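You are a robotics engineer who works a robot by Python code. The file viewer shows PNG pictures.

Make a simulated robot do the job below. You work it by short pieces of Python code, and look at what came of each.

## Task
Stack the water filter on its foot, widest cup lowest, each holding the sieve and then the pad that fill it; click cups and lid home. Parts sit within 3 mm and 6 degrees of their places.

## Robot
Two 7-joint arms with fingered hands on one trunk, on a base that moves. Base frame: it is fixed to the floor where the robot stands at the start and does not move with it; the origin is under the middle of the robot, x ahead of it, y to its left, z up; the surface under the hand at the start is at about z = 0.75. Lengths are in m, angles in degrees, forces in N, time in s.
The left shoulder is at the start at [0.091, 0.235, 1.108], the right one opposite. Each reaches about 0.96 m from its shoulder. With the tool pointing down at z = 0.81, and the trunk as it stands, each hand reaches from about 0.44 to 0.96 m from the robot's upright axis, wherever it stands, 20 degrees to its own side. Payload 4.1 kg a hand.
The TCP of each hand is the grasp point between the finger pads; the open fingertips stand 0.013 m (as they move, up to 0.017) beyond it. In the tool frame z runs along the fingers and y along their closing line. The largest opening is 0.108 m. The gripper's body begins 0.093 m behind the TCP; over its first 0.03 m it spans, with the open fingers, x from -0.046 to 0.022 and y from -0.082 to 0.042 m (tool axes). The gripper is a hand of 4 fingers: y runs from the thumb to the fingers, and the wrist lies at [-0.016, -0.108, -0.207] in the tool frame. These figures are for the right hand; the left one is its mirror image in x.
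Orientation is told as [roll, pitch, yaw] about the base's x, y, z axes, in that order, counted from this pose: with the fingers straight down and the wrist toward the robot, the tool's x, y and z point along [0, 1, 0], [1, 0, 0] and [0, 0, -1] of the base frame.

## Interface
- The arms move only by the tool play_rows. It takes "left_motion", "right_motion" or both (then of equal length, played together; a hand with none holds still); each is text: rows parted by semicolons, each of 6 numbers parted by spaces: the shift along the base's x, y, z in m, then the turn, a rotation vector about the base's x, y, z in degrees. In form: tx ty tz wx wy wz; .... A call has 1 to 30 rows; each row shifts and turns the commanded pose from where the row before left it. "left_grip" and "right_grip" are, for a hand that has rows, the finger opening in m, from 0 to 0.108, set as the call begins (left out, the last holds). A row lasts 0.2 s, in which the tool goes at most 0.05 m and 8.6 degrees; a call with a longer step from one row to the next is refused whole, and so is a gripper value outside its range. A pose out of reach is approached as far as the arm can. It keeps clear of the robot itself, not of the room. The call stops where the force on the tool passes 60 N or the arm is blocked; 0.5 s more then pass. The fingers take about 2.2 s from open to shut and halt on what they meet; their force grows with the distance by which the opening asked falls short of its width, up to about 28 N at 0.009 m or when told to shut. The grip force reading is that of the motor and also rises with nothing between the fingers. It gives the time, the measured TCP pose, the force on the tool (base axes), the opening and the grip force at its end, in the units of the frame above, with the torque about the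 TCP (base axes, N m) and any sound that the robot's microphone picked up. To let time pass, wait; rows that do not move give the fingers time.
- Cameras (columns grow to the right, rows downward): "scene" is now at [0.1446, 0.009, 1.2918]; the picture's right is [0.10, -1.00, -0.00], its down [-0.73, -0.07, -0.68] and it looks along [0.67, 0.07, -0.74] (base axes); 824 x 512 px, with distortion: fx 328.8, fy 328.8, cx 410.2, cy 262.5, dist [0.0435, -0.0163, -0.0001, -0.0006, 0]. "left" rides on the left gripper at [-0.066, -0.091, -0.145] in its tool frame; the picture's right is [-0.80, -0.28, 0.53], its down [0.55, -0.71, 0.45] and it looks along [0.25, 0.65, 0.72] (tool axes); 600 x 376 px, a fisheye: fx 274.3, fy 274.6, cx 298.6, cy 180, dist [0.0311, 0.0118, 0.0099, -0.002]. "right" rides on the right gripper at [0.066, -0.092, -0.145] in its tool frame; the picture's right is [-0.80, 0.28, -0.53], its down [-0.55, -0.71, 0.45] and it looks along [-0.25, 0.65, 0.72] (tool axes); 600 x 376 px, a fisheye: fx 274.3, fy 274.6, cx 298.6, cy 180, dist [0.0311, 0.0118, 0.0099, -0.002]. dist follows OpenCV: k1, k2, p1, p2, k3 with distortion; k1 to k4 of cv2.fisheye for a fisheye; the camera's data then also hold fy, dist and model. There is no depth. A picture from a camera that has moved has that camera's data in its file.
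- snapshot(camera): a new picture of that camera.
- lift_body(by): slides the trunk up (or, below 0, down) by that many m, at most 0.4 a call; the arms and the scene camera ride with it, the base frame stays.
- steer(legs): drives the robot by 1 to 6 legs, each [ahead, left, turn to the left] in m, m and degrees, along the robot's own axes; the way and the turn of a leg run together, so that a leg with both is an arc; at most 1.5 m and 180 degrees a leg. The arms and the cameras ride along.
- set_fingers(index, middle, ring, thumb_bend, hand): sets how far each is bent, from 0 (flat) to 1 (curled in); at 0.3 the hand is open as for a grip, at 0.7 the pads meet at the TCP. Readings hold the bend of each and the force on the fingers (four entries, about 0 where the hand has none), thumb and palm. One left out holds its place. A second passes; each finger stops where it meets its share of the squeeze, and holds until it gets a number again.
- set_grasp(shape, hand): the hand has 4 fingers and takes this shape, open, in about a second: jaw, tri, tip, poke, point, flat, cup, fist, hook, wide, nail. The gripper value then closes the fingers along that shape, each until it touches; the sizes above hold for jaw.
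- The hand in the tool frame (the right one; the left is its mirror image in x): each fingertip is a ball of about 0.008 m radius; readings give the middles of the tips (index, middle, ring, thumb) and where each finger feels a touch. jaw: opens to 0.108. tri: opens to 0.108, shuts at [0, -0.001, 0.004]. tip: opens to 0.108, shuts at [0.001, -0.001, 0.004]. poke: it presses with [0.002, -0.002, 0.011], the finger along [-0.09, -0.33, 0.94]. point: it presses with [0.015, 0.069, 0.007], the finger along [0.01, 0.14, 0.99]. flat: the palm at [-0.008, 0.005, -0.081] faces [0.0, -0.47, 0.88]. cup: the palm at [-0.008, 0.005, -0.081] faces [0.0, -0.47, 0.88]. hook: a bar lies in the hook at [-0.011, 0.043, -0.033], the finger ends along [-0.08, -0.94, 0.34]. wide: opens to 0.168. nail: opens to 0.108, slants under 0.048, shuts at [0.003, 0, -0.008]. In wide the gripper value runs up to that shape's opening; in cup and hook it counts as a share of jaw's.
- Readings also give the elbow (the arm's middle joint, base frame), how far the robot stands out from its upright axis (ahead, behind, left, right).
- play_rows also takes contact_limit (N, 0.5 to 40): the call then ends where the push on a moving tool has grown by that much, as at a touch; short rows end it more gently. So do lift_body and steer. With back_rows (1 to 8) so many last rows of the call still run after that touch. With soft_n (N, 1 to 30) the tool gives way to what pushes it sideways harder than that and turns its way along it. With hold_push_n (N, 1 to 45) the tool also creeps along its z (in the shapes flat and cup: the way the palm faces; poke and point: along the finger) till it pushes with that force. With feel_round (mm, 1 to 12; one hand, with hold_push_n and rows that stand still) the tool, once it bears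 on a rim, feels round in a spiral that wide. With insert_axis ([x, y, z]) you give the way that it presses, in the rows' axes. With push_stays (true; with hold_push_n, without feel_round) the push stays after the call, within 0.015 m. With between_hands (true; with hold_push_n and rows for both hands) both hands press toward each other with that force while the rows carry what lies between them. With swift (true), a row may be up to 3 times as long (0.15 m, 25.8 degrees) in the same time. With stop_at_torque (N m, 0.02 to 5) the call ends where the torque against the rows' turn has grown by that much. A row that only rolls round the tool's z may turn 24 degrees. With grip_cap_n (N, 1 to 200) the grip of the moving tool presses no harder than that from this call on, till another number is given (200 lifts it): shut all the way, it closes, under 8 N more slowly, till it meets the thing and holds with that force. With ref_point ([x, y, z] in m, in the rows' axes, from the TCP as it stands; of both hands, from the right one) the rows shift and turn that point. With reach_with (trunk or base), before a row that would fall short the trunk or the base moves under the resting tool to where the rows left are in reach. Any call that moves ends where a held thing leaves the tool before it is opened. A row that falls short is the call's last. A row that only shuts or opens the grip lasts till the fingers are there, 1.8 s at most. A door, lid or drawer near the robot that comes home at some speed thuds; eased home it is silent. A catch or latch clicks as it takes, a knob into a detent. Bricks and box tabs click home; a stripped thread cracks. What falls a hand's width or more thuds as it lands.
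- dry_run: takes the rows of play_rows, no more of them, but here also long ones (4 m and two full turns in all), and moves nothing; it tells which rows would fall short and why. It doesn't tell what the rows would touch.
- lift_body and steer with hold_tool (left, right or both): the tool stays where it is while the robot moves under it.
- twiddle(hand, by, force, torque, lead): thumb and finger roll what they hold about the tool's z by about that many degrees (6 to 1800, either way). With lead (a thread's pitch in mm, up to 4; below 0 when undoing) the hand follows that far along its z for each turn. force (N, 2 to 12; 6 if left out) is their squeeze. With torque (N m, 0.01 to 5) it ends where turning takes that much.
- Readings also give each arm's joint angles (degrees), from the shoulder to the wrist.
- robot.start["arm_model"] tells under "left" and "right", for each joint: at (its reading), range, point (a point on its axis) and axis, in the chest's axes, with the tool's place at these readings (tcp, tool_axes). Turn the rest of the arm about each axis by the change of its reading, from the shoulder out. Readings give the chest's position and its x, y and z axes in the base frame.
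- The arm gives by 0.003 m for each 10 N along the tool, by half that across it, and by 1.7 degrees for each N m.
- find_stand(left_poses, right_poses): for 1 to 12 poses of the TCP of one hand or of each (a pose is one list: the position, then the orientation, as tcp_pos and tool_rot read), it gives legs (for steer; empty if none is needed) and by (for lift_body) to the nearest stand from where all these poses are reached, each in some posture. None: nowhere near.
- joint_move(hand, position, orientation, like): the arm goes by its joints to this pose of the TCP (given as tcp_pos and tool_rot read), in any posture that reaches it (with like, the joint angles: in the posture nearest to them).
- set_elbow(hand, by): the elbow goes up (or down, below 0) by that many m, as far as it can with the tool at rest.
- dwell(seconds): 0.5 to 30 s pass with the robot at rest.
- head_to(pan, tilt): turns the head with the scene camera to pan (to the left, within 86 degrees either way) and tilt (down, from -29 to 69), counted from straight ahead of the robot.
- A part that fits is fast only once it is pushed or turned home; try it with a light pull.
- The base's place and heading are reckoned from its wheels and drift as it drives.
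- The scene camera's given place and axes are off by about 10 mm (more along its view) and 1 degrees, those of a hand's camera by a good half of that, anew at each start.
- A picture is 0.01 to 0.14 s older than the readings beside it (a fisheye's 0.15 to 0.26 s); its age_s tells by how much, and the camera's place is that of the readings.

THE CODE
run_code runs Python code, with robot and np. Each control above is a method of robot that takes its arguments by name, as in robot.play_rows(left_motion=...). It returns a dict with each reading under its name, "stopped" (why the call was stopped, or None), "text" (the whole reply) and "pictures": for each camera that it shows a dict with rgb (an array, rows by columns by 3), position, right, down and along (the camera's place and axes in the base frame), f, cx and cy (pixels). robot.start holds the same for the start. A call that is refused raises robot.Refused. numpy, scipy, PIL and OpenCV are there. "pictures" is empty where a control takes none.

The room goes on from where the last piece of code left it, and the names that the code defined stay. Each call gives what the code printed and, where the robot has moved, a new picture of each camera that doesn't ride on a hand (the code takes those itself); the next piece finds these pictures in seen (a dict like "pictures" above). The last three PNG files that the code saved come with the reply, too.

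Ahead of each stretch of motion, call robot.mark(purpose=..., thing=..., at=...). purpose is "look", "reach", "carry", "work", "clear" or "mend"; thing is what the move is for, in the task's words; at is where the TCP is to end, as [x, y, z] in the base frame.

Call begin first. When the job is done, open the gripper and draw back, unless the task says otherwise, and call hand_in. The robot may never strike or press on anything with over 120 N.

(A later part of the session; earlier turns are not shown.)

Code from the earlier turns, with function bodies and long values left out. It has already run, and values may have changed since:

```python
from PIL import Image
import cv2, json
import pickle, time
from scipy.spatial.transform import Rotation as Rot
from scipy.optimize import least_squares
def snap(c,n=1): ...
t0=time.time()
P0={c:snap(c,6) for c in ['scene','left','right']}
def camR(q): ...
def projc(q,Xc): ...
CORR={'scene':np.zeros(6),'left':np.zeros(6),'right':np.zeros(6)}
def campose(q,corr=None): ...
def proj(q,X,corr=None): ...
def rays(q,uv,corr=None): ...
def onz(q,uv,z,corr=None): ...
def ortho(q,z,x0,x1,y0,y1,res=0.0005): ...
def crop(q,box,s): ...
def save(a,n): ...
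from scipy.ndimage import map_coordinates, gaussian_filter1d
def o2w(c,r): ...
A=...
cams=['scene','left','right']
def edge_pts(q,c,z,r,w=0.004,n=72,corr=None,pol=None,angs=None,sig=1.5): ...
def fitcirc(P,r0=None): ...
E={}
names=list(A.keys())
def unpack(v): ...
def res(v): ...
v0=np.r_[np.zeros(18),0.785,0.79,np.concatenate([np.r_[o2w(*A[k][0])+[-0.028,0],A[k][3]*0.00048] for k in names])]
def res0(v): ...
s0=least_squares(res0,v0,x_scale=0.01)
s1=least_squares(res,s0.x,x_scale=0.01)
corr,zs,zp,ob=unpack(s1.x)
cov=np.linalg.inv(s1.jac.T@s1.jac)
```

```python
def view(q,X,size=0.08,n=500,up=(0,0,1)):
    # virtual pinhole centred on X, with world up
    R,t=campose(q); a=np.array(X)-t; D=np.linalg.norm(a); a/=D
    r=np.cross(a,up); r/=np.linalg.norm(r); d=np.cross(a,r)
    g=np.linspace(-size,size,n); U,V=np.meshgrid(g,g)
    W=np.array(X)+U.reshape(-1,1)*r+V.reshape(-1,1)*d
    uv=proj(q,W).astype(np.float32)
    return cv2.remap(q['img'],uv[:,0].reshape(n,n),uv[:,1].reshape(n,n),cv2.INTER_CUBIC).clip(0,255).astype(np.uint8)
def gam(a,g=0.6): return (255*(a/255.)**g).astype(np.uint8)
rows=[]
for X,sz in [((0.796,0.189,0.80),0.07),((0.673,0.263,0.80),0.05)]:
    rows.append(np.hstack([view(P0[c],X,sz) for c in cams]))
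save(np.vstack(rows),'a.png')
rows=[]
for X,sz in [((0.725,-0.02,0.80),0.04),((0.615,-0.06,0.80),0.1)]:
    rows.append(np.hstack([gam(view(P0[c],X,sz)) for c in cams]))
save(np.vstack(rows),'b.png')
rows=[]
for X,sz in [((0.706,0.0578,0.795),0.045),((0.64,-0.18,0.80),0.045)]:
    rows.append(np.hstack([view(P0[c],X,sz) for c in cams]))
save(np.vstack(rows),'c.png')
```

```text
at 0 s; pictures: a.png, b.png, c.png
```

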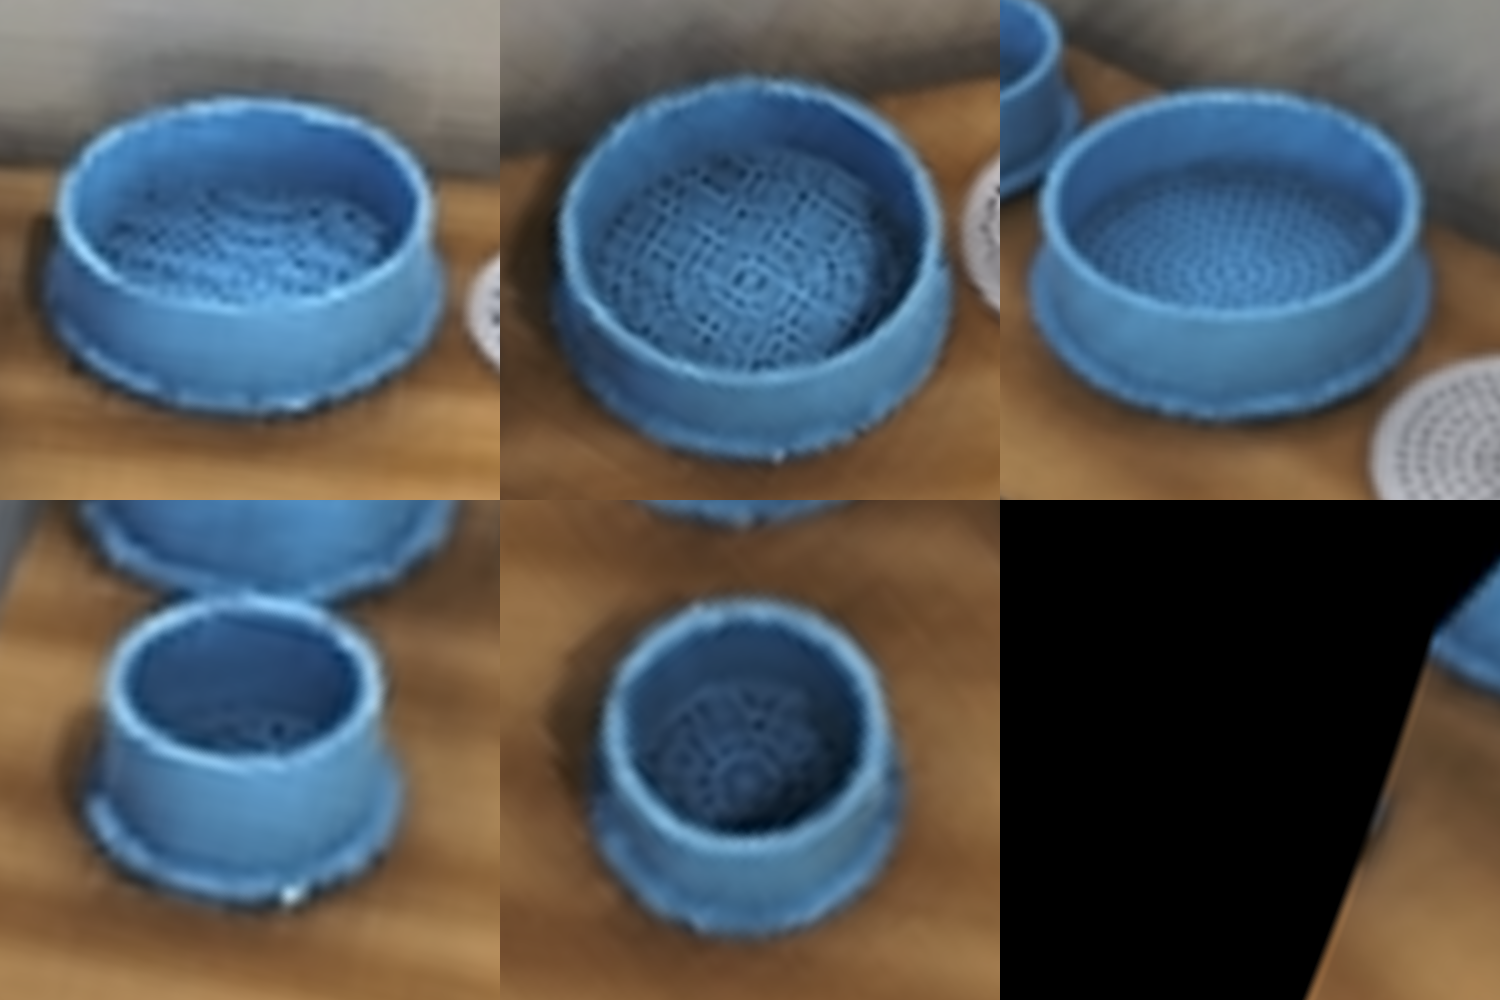

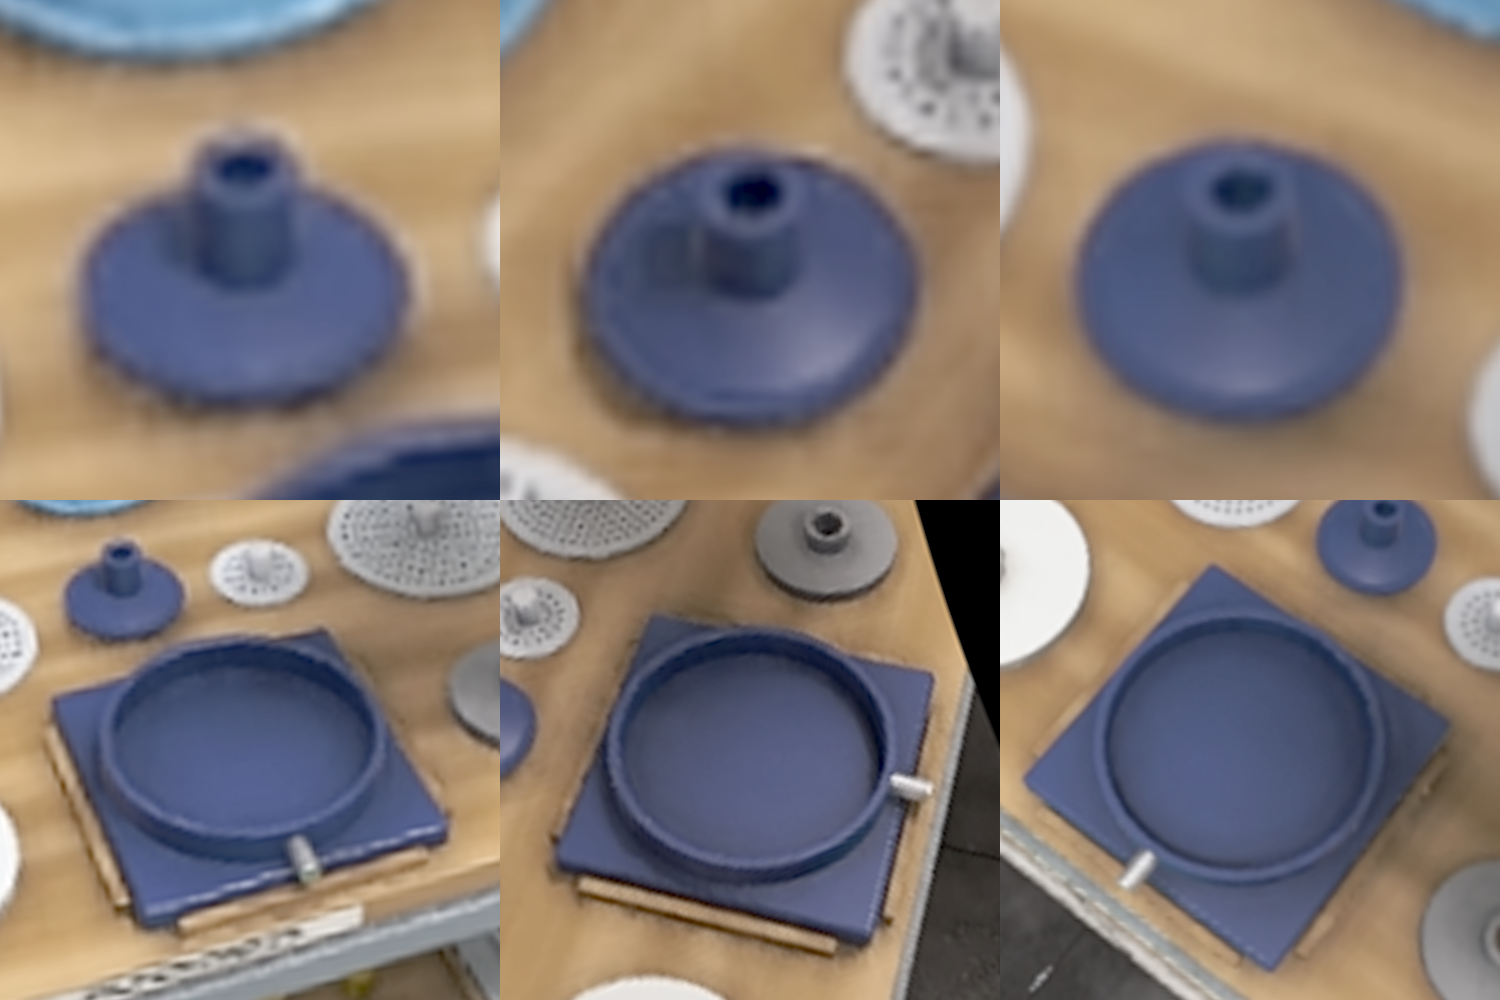

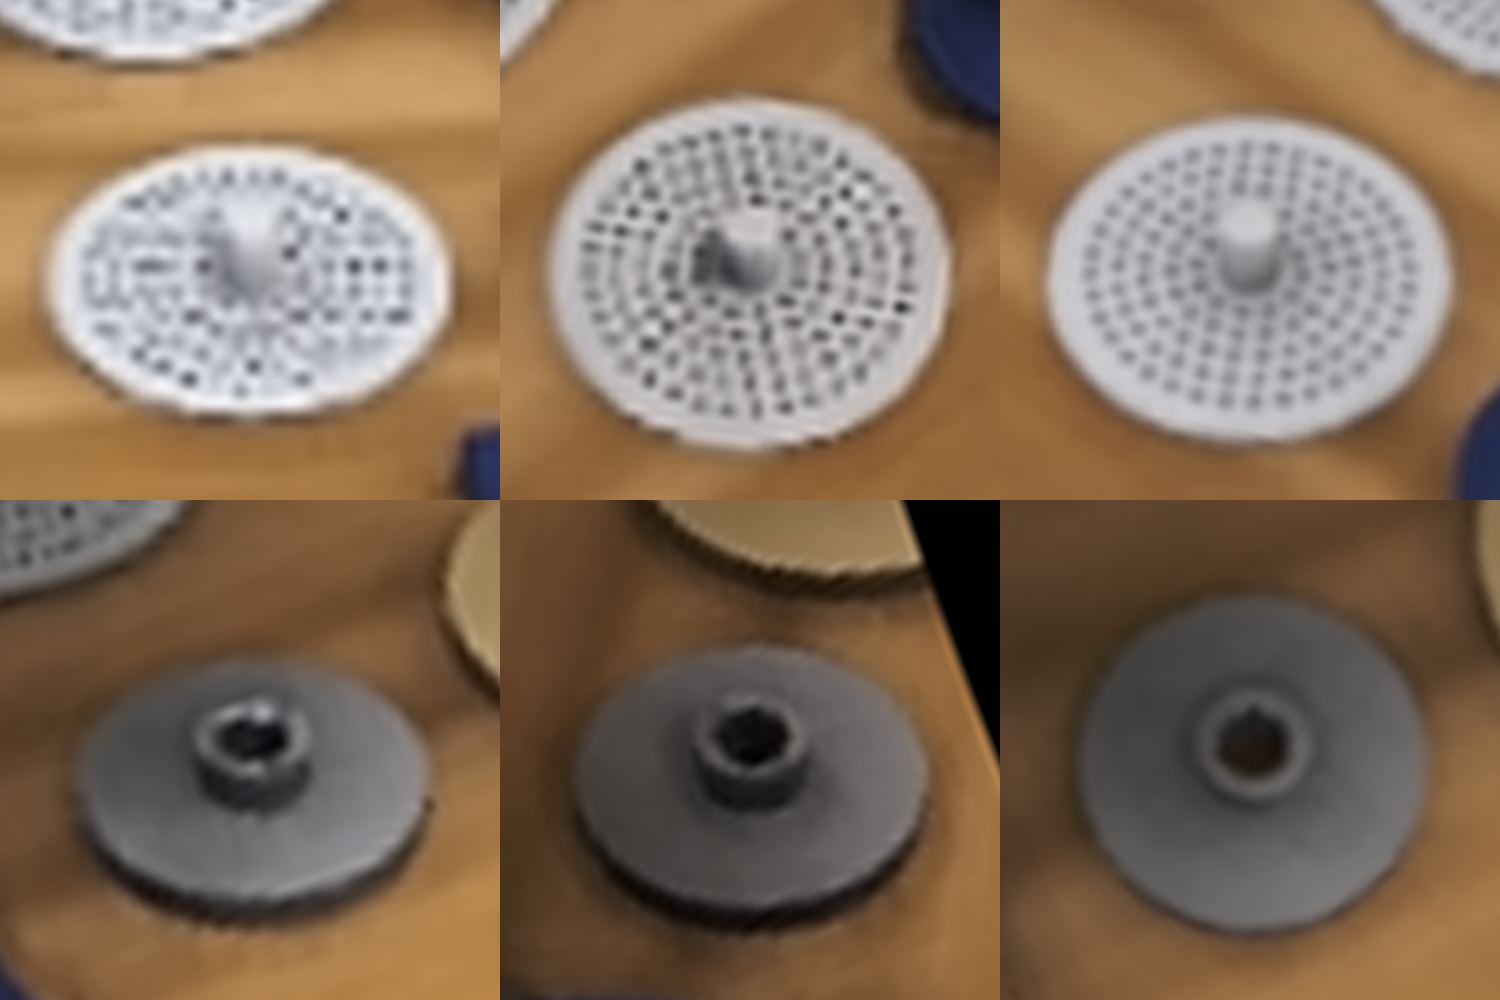

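```python
def o2(c,r): return np.array([0.98-r*0.0005,0.40-c*0.0005])
def tri(obs):
    Aa=np.zeros((3,3));b=np.zeros(3)
    L=[]
    for q,uv in obs:
        t,D=rays(q,uv); d=D[0]; M=np.eye(3)-np.outer(d,d); Aa+=M;b+=M@t; L.append((t,M))
    X=np.linalg.solve(Aa,b); return X,[round(np.linalg.norm(M@(X-t))*1000,1) for t,M in L]
def from_o(c,p): return (P0[c],proj(P0[c],np.r_[o2(*p),zs])[0])
rimo={'c4':((154,342),(175,382),None),'c1':((396,286),(423,329),(351,326)),'c3':((823,192),(852,231),(792,226)),'c5':((1035,144),(1066,187),(1011,178)),'c2':((1257,98),(1291,133),(1239,127)),'c6':((238,546),(261,589),None),
 'foot':((919,686),(941,720),(903,723)),'lidtop':((841,436),(867,483),(816,482)),'greytop':((1171,651),(1185,671),(1163,671)),'sbtop':((682,522),(689,538),(669,534)),'whitetop':((632,776),(643,792),(623,792))}
RIM={}
for k,v in rimo.items():
    X,e=tri([from_o(c,p) for c,p in zip(cams,v) if p is not None]); RIM[k]=X; print(k,X.round(4),e)
def ridge_pts(q,c,z,r,w=0.004,n=72,angs=None):
    a=np.linspace(0,2*np.pi,n,endpoint=False) if angs is None else np.radians(angs)
    rs=np.linspace(r-w,r+w,41); out=[]; H,W=q['img'].shape[:2]
    g=q['img'][...,:2].mean(2)
    for t in a:
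        X=np.c_[c[0]+rs*np.cos(t),c[1]+rs*np.sin(t),np.full(len(rs),z)]
        uv=proj(q,X)
        if uv.min()<1 or uv[:,0].max()>W-2 or uv[:,1].max()>H-2: continue
        v=map_coordinates(g,[uv[:,1],uv[:,0]],order=3,prefilter=False)
        m=-gaussian_filter1d(v,3,order=2,mode='nearest'); i=np.argmax(m)
        if 2<i<38: out.append(uv[i])
    return np.array(out)
def fit3(obs,x0):
    def f(v):
        return np.concatenate([(np.linalg.norm(onz(q,e,v[2])[:,:2]-v[:2],axis=1)-v[3])/0.0005 for q,e in obs])
    s=least_squares(f,x0,loss='cauchy',x_scale=0.01); return s.x,np.median(np.abs(s.fun))*0.5
for k,r in [('c1',.0505),('c2',.0457),('c3',.041),('c4',.036),('c5',.031),('c6',.026),('foot',.0555)]:
    X=RIM[k]; obs=[(P0[c],ridge_pts(P0[c],X,X[2],r)) for c,p in zip(cams,rimo[k]) if p is not None]
    x,e=fit3(obs,[*X,r]); print(k,x.round(4),round(e,2)); RIM[k]=x
```

```text
c4 [0.7679 0.3036 0.8196] [np.float64(0.1), np.float64(0.1)]
c1 [0.7902 0.1886 0.8226] [np.float64(0.4), np.float64(0.3), np.float64(0.1)]
c3 [ 0.8367 -0.0104  0.821 ] [np.float64(0.3), np.float64(0.2), np.float64(0.1)]
c5 [ 0.8575 -0.1097  0.8216] [np.float64(0.4), np.float64(0.6), np.float64(0.5)]
c2 [ 0.882  -0.2138  0.8207] [np.float64(0.7), np.float64(0.6), np.float64(0.2)]
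c6 [0.671  0.2635 0.8207] [np.float64(0.1), np.float64(0.1)]
foot [ 0.6133 -0.0572  0.8118] [np.float64(1.1), np.float64(0.4), np.float64(0.9)]
lidtop [ 0.7222 -0.0193  0.819 ] [np.float64(1.6), np.float64(1.0), np.float64(1.1)]
greytop [ 0.6397 -0.1802  0.8031] [np.float64(0.3), np.float64(0.4), np.float64(0.4)]
sbtop [0.7065 0.0583 0.7995] [np.float64(0.4), np.float64(1.0), np.float64(1.0)]
whitetop [0.5821 0.0815 0.7994] [np.float64(0.8), np.float64(0.7), np.float64(0.6)]
c1 [0.7894 0.1888 0.8217 0.0493] 0.24
c2 [ 0.8802 -0.2137  0.821   0.0444] 0.25
c3 [ 0.8347 -0.0103  0.8211  0.0397] 0.19
c4 [0.7647 0.3025 0.8208 0.0348] 0.28
c5 [ 0.8569 -0.1097  0.8211  0.0299] 0.18
c6 [0.6687 0.2621 0.8212 0.0253] 0.15
foot [ 0.6124 -0.0569  0.8135  0.0541] 0.28
at 0 s; pictures: none, as the robot has not moved
```

```python
save(crop(P0['scene'],(90,20,660,260),3),'a.png')
save(crop(P0['left'],(200,0,600,260),4),'b.png')
save(crop(P0['right'],(0,0,400,260),4),'c.png')
```

```text
at 0 s; pictures: a.png, b.png, c.png
```

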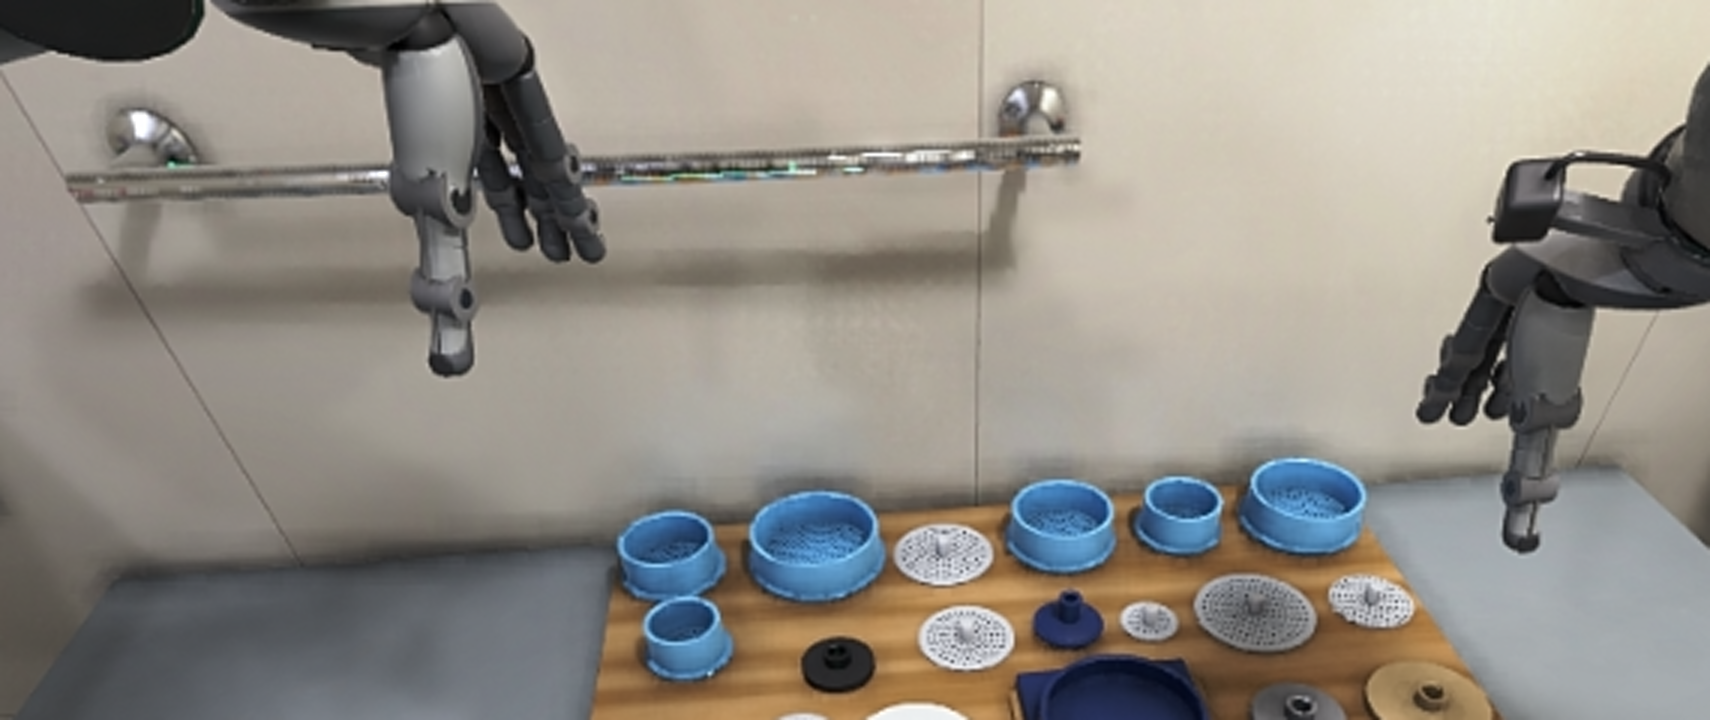

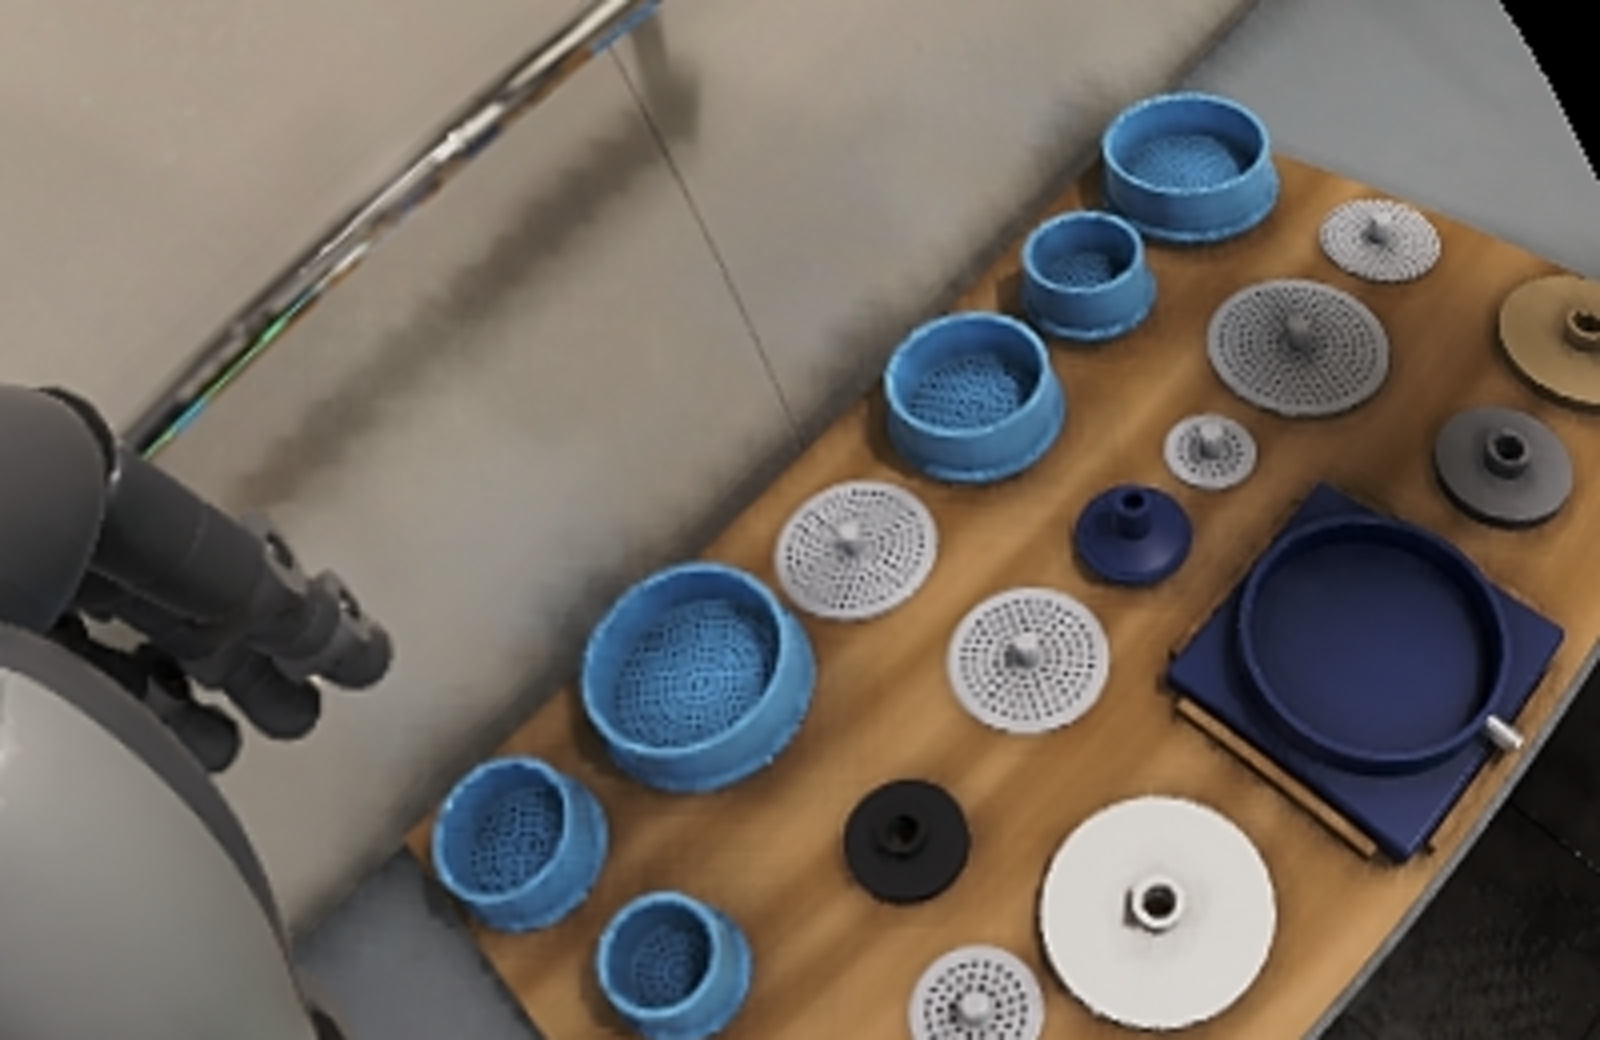

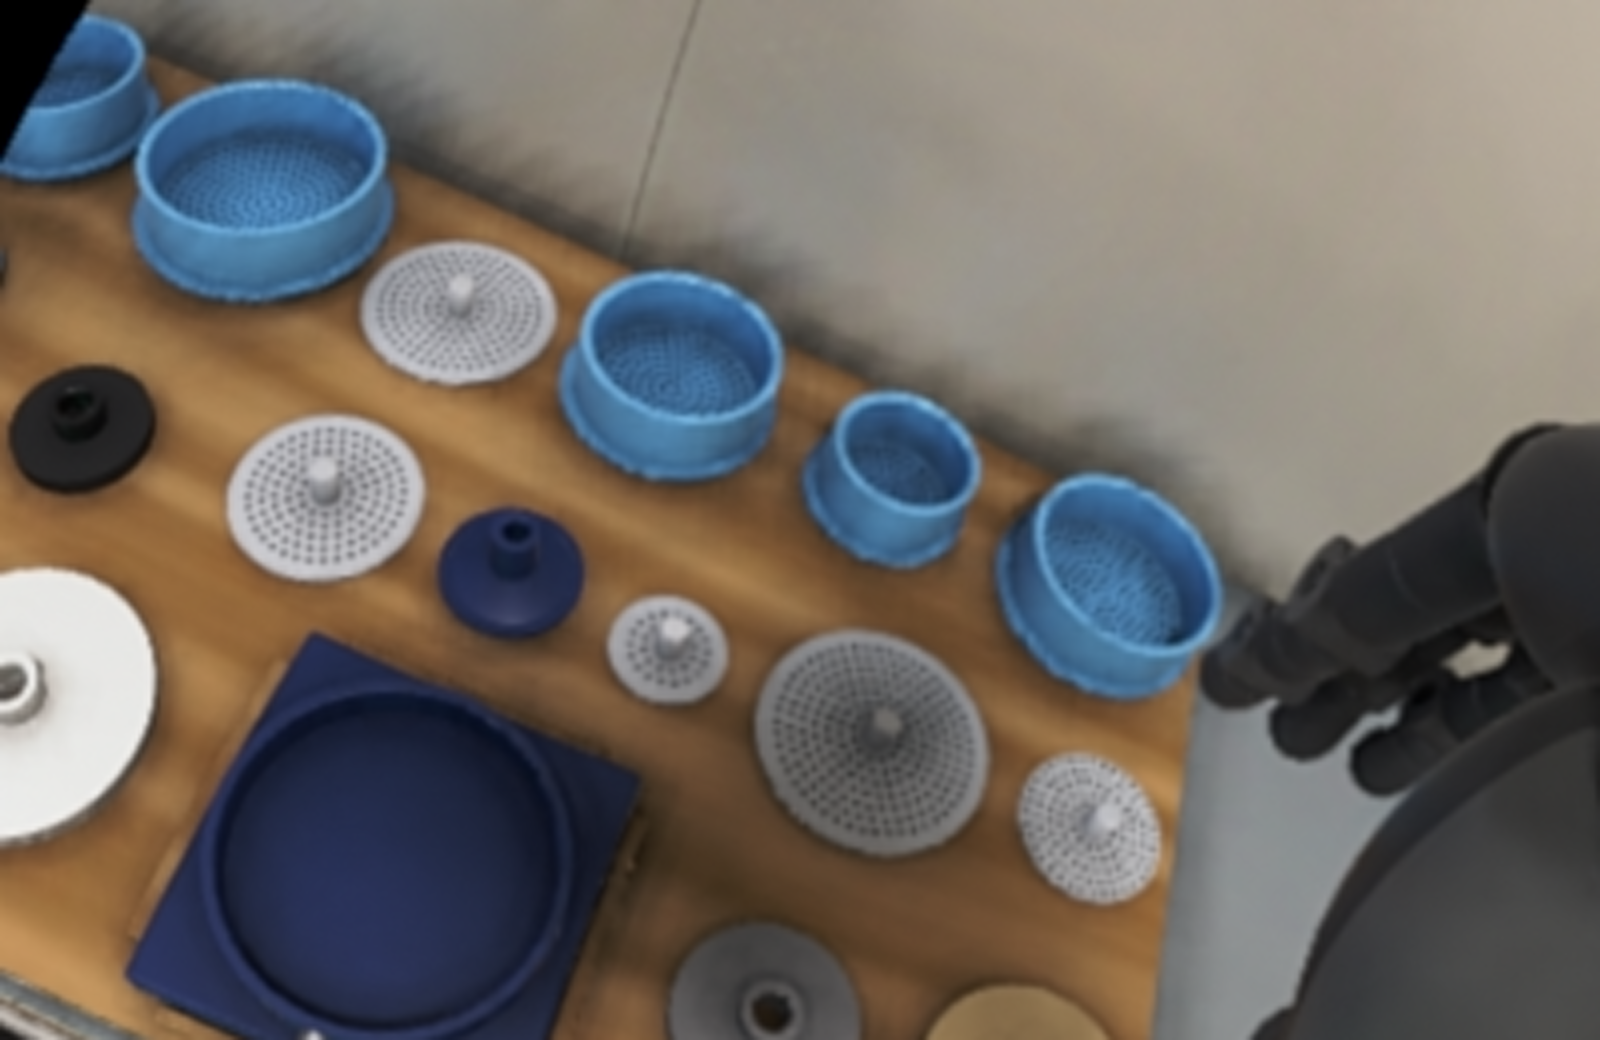

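```python
def cp(p,box,s): return np.array([box[0]+(p[0]+0.5)/s-0.5,box[1]+(p[1]+0.5)/s-0.5])
S=lambda p:cp(p,(90,20),3); Lf=lambda p:cp(p,(200,0),4); Rg=lambda p:cp(p,(0,0),4)
obs={'scene':[S((981,20)),S((979,230)),S((977,490))],'left':[Lf((615,58)),Lf((720,260)),Lf((800,435))],'right':[Rg((697,5)),Rg((655,130)),Rg((625,245))]}
Aa=[];b=[]
for c,u in obs.items():
    t,D=rays(P0[c],u)
    for d in D:
        n=np.array([-d[1],d[0]]);n/=np.linalg.norm(n); Aa.append(n);b.append(n@t[:2])
J=np.linalg.lstsq(np.array(Aa),np.array(b),rcond=None)[0]; print('joint',J,(np.array(Aa)@J-b).round(4))
# board edges
be=onz(P0['left'],[Lf((405,838)),Lf((740,515)),Lf((1075,185))],0.787); print(be)
fe=onz(P0['scene'],[(277.5,316),(604,281)],0.787); print(fe)
for e in (be,fe):
    d=e[-1]-e[0]; print(np.degrees(np.arctan2(d[0],-d[1])))
# rail
def plane(c,u):
    t,D=rays(P0[c],u); n=np.cross(D[0],D[1]); n/=np.linalg.norm(n); return n,n@t
n1,d1=plane('scene',[S((90,187)),S((1070,150))]); n2,d2=plane('left',[Lf((150,435)),Lf((620,15))])
for y in (0.6,0.3,0.19,0.0,-0.05):
    print(np.linalg.solve(np.array([n1,n2,[0,1,0]]),[d1,d2,y]).round(3))
t,D=rays(P0['scene'],[S((1078,150)),S((70,187))])
for d in D: print(t+d*(d2-n2@t)/(n2@d))
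```

```text
joint [0.89871658 0.06582232] [ 0.0002  0.0002  0.0006 -0.0013 -0.0001  0.0009  0.0008 -0.0007 -0.0005]
[[ 0.81430612  0.36205167  0.787     ]
 [ 0.86955014  0.12104161  0.787     ]
 [ 0.93301908 -0.17210157  0.787     ]]
[[ 0.45746983  0.28048597  0.787     ]
 [ 0.59563564 -0.33265894  0.787     ]]
12.53005798545278
12.6989002222894
[0.722 0.6   1.076]
[0.773 0.3   1.081]
[0.791 0.19  1.083]
[0.823 0.    1.086]
[ 0.832 -0.05   1.087]
[ 8.24527309e-01 -5.89470805e-04  1.08590661e+00]
[0.723397   0.58183046 1.07778431]
at 0 s; pictures: none, as the robot has not moved
```

```python
R0=np.array([[0,1,0],[1,0,0],[0,0,-1]],float).T
def Rtool(rpy): return Rot.from_euler('xyz',rpy,degrees=True).as_matrix()@R0
ST={'last':robot.start}
LOG=[]
def upd(r):
    ST['last']=r; LOG.append({k:v for k,v in r.items() if k!='pictures'}); return r
def pos(h): return np.array(ST['last'][h+'_tcp_pos'],float)
def rpy(h): return np.array(ST['last'][h+'_tool_rot'],float)
def show(r=None,hs=('left','right')):
    r=r or ST['last']
    print('t',r['time'],'stopped:',r['stopped'])
    for h in hs:
        print(h,r[h+'_tcp_pos'],r[h+'_tool_rot'],'F',r[h+'_force'],'M',r[h+'_moment'],'gap',r[h+'_finger_gap'],'gf',r[h+'_finger_force'],r[h+'_finger forces'])
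        print('   tips',r[h+'_fingertips'],'q',r[h+'_joint angles'])
    known=('time','left_','right_','trunk travel','robot x','stands out','chest','head pan')
    for l in r['text'].split('\n'):
        if not l.startswith(known) or 'touch' in l or 'mean' in l: print('  >',l)
def smooth_path(W,rad):
    # polyline with quadratic blends; W: list of points
    W=[np.array(w,float) for w in W]; pts=[W[0]]
    for i in range(1,len(W)-1):
        a,b,c=W[i-1],W[i],W[i+1]; la=np.linalg.norm(b-a); lc=np.linalg.norm(c-b)
        ra=min(rad,la*(0.6 if i==1 else 0.5)); rc=min(rad,lc*(0.6 if i==len(W)-2 else 0.5))
        p0=b+(a-b)*ra/la; p1=b+(c-b)*rc/lc
        for t in np.linspace(0,1,15): pts.append((1-t)**2*p0+2*t*(1-t)*b+t*t*p1)
    pts.append(W[-1]); return np.array(pts)
def plan(h,W,rot=None,v=0.04,n=None,rad=0.05,rspan=(0,1),start=None):
    p0,r0=(pos(h),rpy(h)) if start is None else start
    pts=smooth_path([p0]+list(W),rad); s=np.r_[0,np.cumsum(np.linalg.norm(np.diff(pts,axis=0),axis=1))]
    rv=np.zeros(3) if rot is None else (Rot.from_euler('xyz',rot,degrees=True)*Rot.from_euler('xyz',r0,degrees=True).inv()).as_rotvec(degrees=True)
    def prof(n):
        w=np.minimum(np.minimum(np.arange(1,n+1),np.arange(n,0,-1))-0.4,2.6); return np.r_[0,np.cumsum(w)]/w.sum()
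    def build(n):
        u=prof(n); P=np.stack([np.interp(u*s[-1],s,pts[:,k]) for k in range(3)],1)
        ur=np.clip((u-rspan[0])/(rspan[1]-rspan[0]),0,1)
        return np.c_[np.diff(P,axis=0),np.diff(ur)[:,None]*rv]
    if n is None:
        n=2
        while True:
            rows=build(n)
            if np.linalg.norm(rows[:,:3],axis=1).max()<=v and np.linalg.norm(rows[:,3:],axis=1).max()<=7.5: break
            n+=1
    return build(n)
def txt(rows): return '; '.join(' '.join('%.5f'%x for x in r) for r in rows)
def play(left=None,right=None,**kw):
    n=max(len(x) for x in (left,right) if x is not None)
    for h,x in (('left',left),('right',right)):
        if x is not None:
            x=np.array(x,float); x=np.vstack([x,np.zeros((n-len(x),6))]); kw[h+'_motion']=txt(x)
    return upd(robot.play_rows(**kw))
def dry(h,rows):
    r=robot.dry_run(**{h+'_motion':txt(rows)}); print(r['text'])
for yaw in (35,25):
    rows=plan('left',[(0.70,0.20,0.92),(0.7894,0.1888,0.875),(0.7894,0.1888,0.812)],[0,0,yaw]); print(len(rows)); dry('left',rows)
rows=plan('left',[(0.70,0.20,0.92),(0.7894,0.1888,0.875),(0.7894,0.1888,0.812)],[0,0,-30]); dry('left',rows)
for yaw in (35,10,-10,-30):
    rows=plan('left',[(0.612,-0.057,0.9),(0.612,-0.057,0.83)],[0,0,yaw]); print(yaw); dry('left',rows)
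for yaw in (-10,12):
    rows=plan('right',[(0.80,-0.214,0.9),(0.88,-0.214,0.87),(0.88,-0.214,0.812)],[0,0,yaw]); print(yaw); dry('right',rows)
```

```text
12
every row is in reach
left fingertips at the last pose, as now bent (base frame): [[0.844, 0.215, 0.809], [0.833, 0.232, 0.809], [0.823, 0.246, 0.813], [0.734, 0.159, 0.811]]
12
every row is in reach
left fingertips at the last pose, as now bent (base frame): [[0.847, 0.205, 0.809], [0.84, 0.223, 0.809], [0.833, 0.239, 0.813], [0.73, 0.168, 0.811]]
every row is in reach
left fingertips at the last pose, as now bent (base frame): [[0.837, 0.149, 0.809], [0.847, 0.165, 0.809], [0.856, 0.181, 0.813], [0.739, 0.224, 0.811]]
35
every row is in reach
left fingertips at the last pose, as now bent (base frame): [[0.666, -0.03, 0.827], [0.656, -0.014, 0.827], [0.646, 0.001, 0.831], [0.557, -0.087, 0.829]]
10
every row is in reach
left fingertips at the last pose, as now bent (base frame): [[0.672, -0.056, 0.827], [0.67, -0.037, 0.827], [0.667, -0.019, 0.831], [0.55, -0.062, 0.829]]
-10
every row is in reach
left fingertips at the last pose, as now bent (base frame): [[0.669, -0.077, 0.827], [0.674, -0.059, 0.827], [0.677, -0.041, 0.831], [0.552, -0.04, 0.829]]
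-30
every row is in reach
left fingertips at the last pose, as now bent (base frame): [[0.659, -0.096, 0.827], [0.669, -0.08, 0.827], [0.678, -0.065, 0.831], [0.562, -0.021, 0.829]]
-10
every row is in reach
right fingertips at the last pose, as now bent (base frame): [[0.94, -0.216, 0.808], [0.938, -0.235, 0.808], [0.935, -0.253, 0.812], [0.817, -0.211, 0.81]]
12
right hand would fall short: row 9, 10 (row 9: joint 7 at its end (1 is at the shoulder); short by 0.026 m and 1.0 degrees; another posture of the arm reaches the last pose; with reach_with the robot looks for a place from which the rows are in reach)
right fingertips at the last pose, as now bent (base frame): [[0.936, -0.193, 0.808], [0.941, -0.211, 0.808], [0.945, -0.229, 0.812], [0.821, -0.234, 0.81]]
at 0 s; pictures: scene
```

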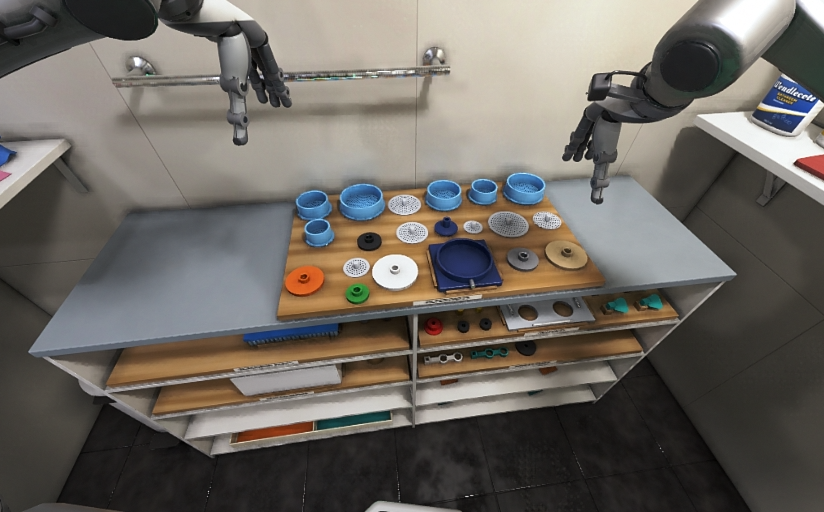

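```python
print(tri([(P0['scene'],(66,139)),(P0['left'],(127,298))]))
save(np.hstack([crop(P0['scene'],(0,110,130,240),5),crop(P0['left'],(60,246,190,376),5)]),'a.png')
save(np.hstack([crop(P0['scene'],(684,70,824,210),5),crop(P0['right'],(460,236,600,376),5)]),'b.png')
OBJ={k:v[:2].copy() for k,v in ob.items()}
for k in ['c1','c2','c3','c4','c5','c6','foot']: OBJ[k]=RIM[k][:2].copy()
OBJ['lid']=np.array([0.7235,-0.0193]); OBJ['p_black']=np.array([0.666,0.1495])
def reach_ok(h,p,yaw):
    rows=plan(h,[(min(p[0],0.75),p[1],max(0.9,p[2])+0.01),(p[0],p[1],p[2]+0.06),p],[0,0,yaw],v=0.05)
    t=robot.dry_run(**{h+'_motion':txt(rows)})['text']; return t.startswith('every')
for k,z in [('c2',.81),('c5',.81),('c3',.81),('s_d',.8),('p_tan',.8),('p_grey',.8),('foot',.83),('foot',1.03)]:
    print(k,z,[y for y in (-40,-25,-10,5,20,35) if reach_ok('right',(*OBJ[k],z),y)])
```

```text
(array([0.73613759, 0.77422999, 0.95554218]), [np.float64(2.9), np.float64(2.9)])
c2 0.81 [-40, -25, -10, 5]
c5 0.81 [-40, -25, -10, 5]
c3 0.81 [-40, -25, -10, 5, 20]
s_d 0.8 [-40, -25, -10, 5, 20]
p_tan 0.8 [-40, -25, -10, 5, 20]
p_grey 0.8 [-40, -25, -10, 5, 20, 35]
foot 0.83 [-40, -25, -10, 5, 20, 35]
foot 1.03 [-40, -25, -10, 5, 20, 35]
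at 0 s; pictures: scene, a.png, b.png
```

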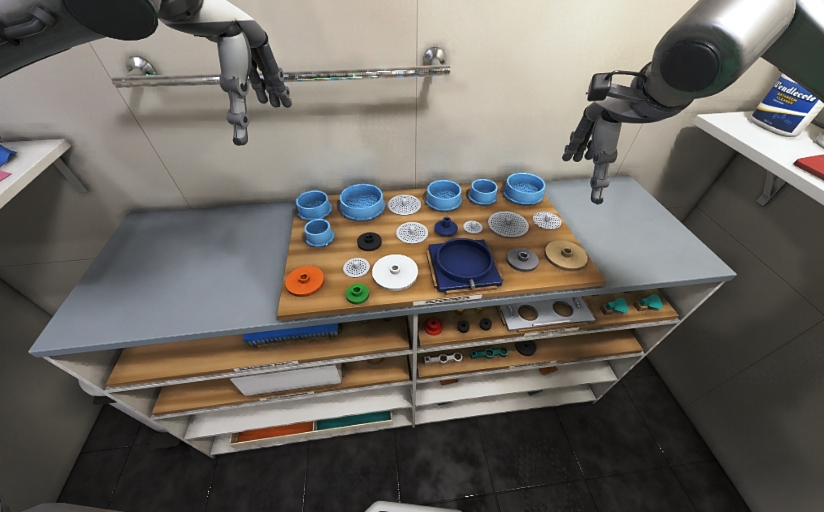

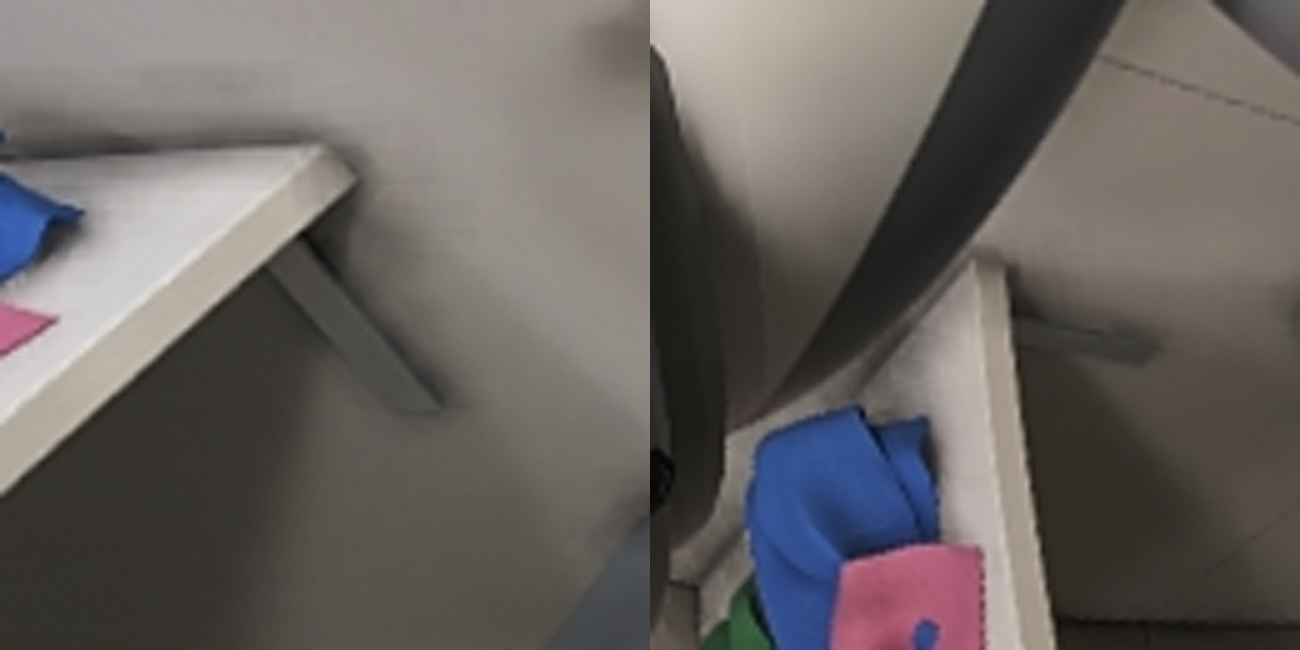

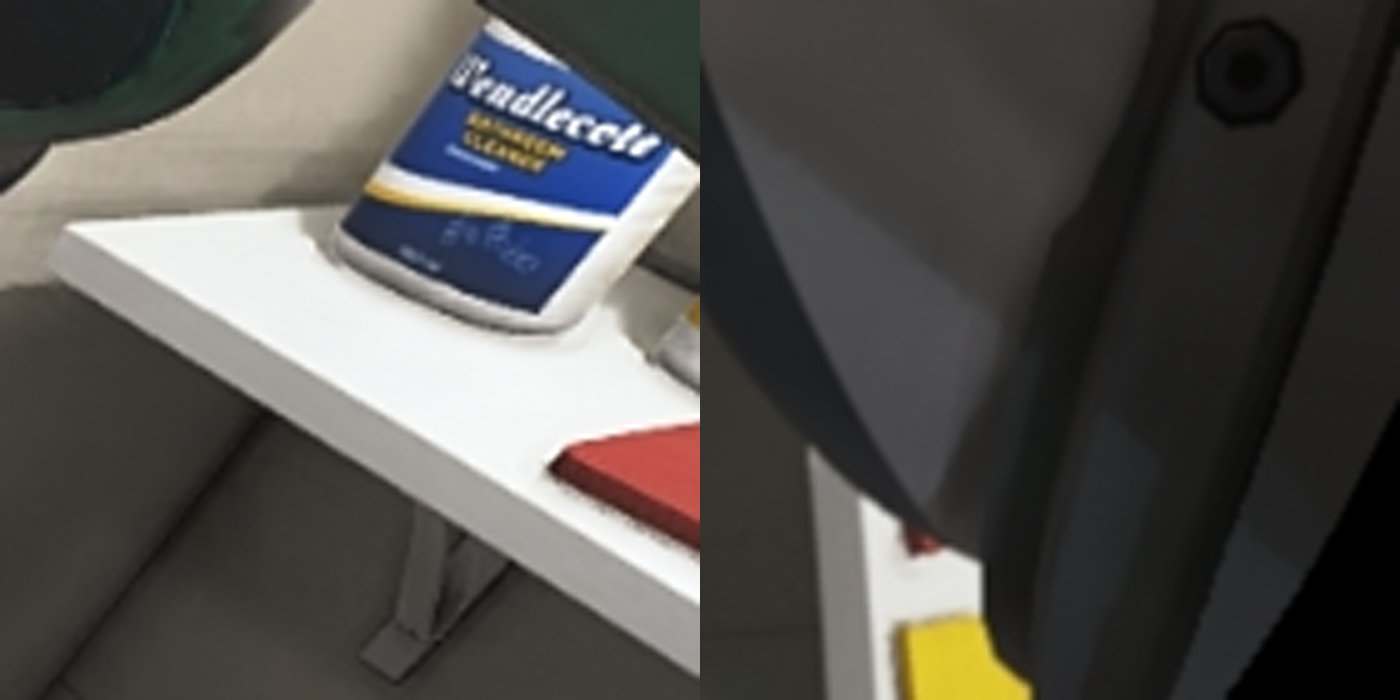

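```python
n1,d1=plane('scene',[(697.5,115),(823,196)]); n2,d2=plane('right',[(492,335),(494.6,375)])
for x in (0.8,0.6,0.4): print(np.linalg.solve(np.array([n1,n2,[1,0,0]]),[d1,d2,x]).round(3))
robot.mark(purpose="reach",thing="widest cup",at=[0.789,0.189,0.812])
r=upd(robot.set_grasp(shape='tri',hand='left')); show(r,['left'])
r=play(left=plan('left',[(0.66,0.215,0.96),(0.735,0.185,0.905)],[0,0,28])); show(r,['left'])
print(r['text'])
IM=[P0['scene'],P0['left'],P0['right']]
def shot(c,n=2):
    q=snap(c,n); q['st']={k:v for k,v in ST['last'].items() if k not in('pictures',)}; q['id']=len(IM); IM.append(q); return q
for i,q in enumerate(IM): q['id']=i; q['st']={k:v for k,v in robot.start.items() if k!='pictures'}
q=shot('left'); save(crop(q,(0,0,600,376),2.5),'a.png')
q=shot('scene'); save(crop(q,(230,60,530,300),4),'b.png')
```

```text
[ 0.8   -0.577  0.97 ]
[ 0.6   -0.606  0.973]
[ 0.4   -0.634  0.977]
t 0.9 stopped: None
left [0.5748, 0.2544, 1.0948] [0.0, 0.1, 0.0] F [-0.1, -0.1, 0.2] M [0.0, 0.0, -0.02] gap 0.1054 gf 0.0 [0.1, 0.1, 0.1, 0.1, 0.1, 0.0]
   tips [[-0.0098, 0.0614, 0.0037], [0.0095, 0.062, 0.0038], [0.0271, -0.0081, -0.0569], [0.0067, -0.0614, 0.0021]] q [73.0, 74.2, -38.8, 130.3, 76.8, -95.8, 69.3]
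t 3.7 stopped: None
left [0.7356, 0.1791, 0.9027] [0.0, 0.0, 27.9] F [-0.3, -0.7, 0.3] M [0.01, -0.02, 0.01] gap 0.1054 gf 0.1 [0.0, 0.0, 0.1, 0.1, 0.0, 0.0]
   tips [[-0.0098, 0.0614, 0.0037], [0.0095, 0.062, 0.0038], [0.027, -0.0083, -0.0598], [0.0067, -0.0614, 0.0021]] q [69.6, 44.9, -61.4, 100.9, 44.5, -97.3, 91.2]
  > left joints allow a turn about the tool's z of: [160.0, -110.0]
time: 3.7
left_tcp_pos: [0.7356, 0.1791, 0.9027]
left_tool_rot: [0.0, 0.0, 27.9]
left_force: [-0.3, -0.7, 0.3]
left_moment: [0.01, -0.02, 0.01]
left_finger_gap: 0.1054
left_finger_force: 0.1
left_shape: tri
left_bend: [0.3, 0.3, 0.95, 0.31]
left_finger forces: [0.0, 0.0, 0.1, 0.1, 0.0, 0.0]
left_fingertips: [[-0.0098, 0.0614, 0.0037], [0.0095, 0.062, 0.0038], [0.027, -0.0083, -0.0598], [0.0067, -0.0614, 0.0021]]
left_joint angles: [69.6, 44.9, -61.4, 100.9, 44.5, -97.3, 91.2]
left_elbow: [0.4252, 0.4105, 1.0487]
right_tcp_pos: [0.6273, -0.2245, 0.9982]
right_tool_rot: [0.0, 0.1, -0.1]
right_force: [-0.1, 0.7, 0.8]
right_moment: [0.01, -0.02, -0.02]
right_finger_gap: 0.1075
right_finger_force: 0.0
right_shape: jaw
right_bend: [0.3, 0.3, 0.3, 0.3]
right_finger forces: [0.0, 0.1, 0.0, 0.1, 0.0, 0.1]
right_fingertips: [[0.0093, 0.0611, 0.0036], [-0.0094, 0.0627, 0.0043], [-0.028, 0.0619, 0.0002], [-0.0064, -0.0606, 0.0023]]
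right_joint angles: [67.0, 63.6, -37.7, 105.5, -115.6, 90.4, -131.2]
right_elbow: [0.3583, -0.5125, 1.1033]
left joints allow a turn about the tool's z of: [160.0, -110.0]
trunk travel left (down, up): [-0.6, 0.34]
robot x, y, heading: [-0.0004, -0.0018, -0.1]
stands out: [0.807, 0.289, 0.484, 0.595]
chest position: [0.0062, -0.0009, 1.0939]
chest axes: [[1.0, -0.0001, -0.0047], [0.0001, 1.0, 0.0005], [0.0047, -0.0005, 1.0]]
head pan, tilt: [5.7, 47.1]
at 4 s; pictures: scene, a.png, b.png
```

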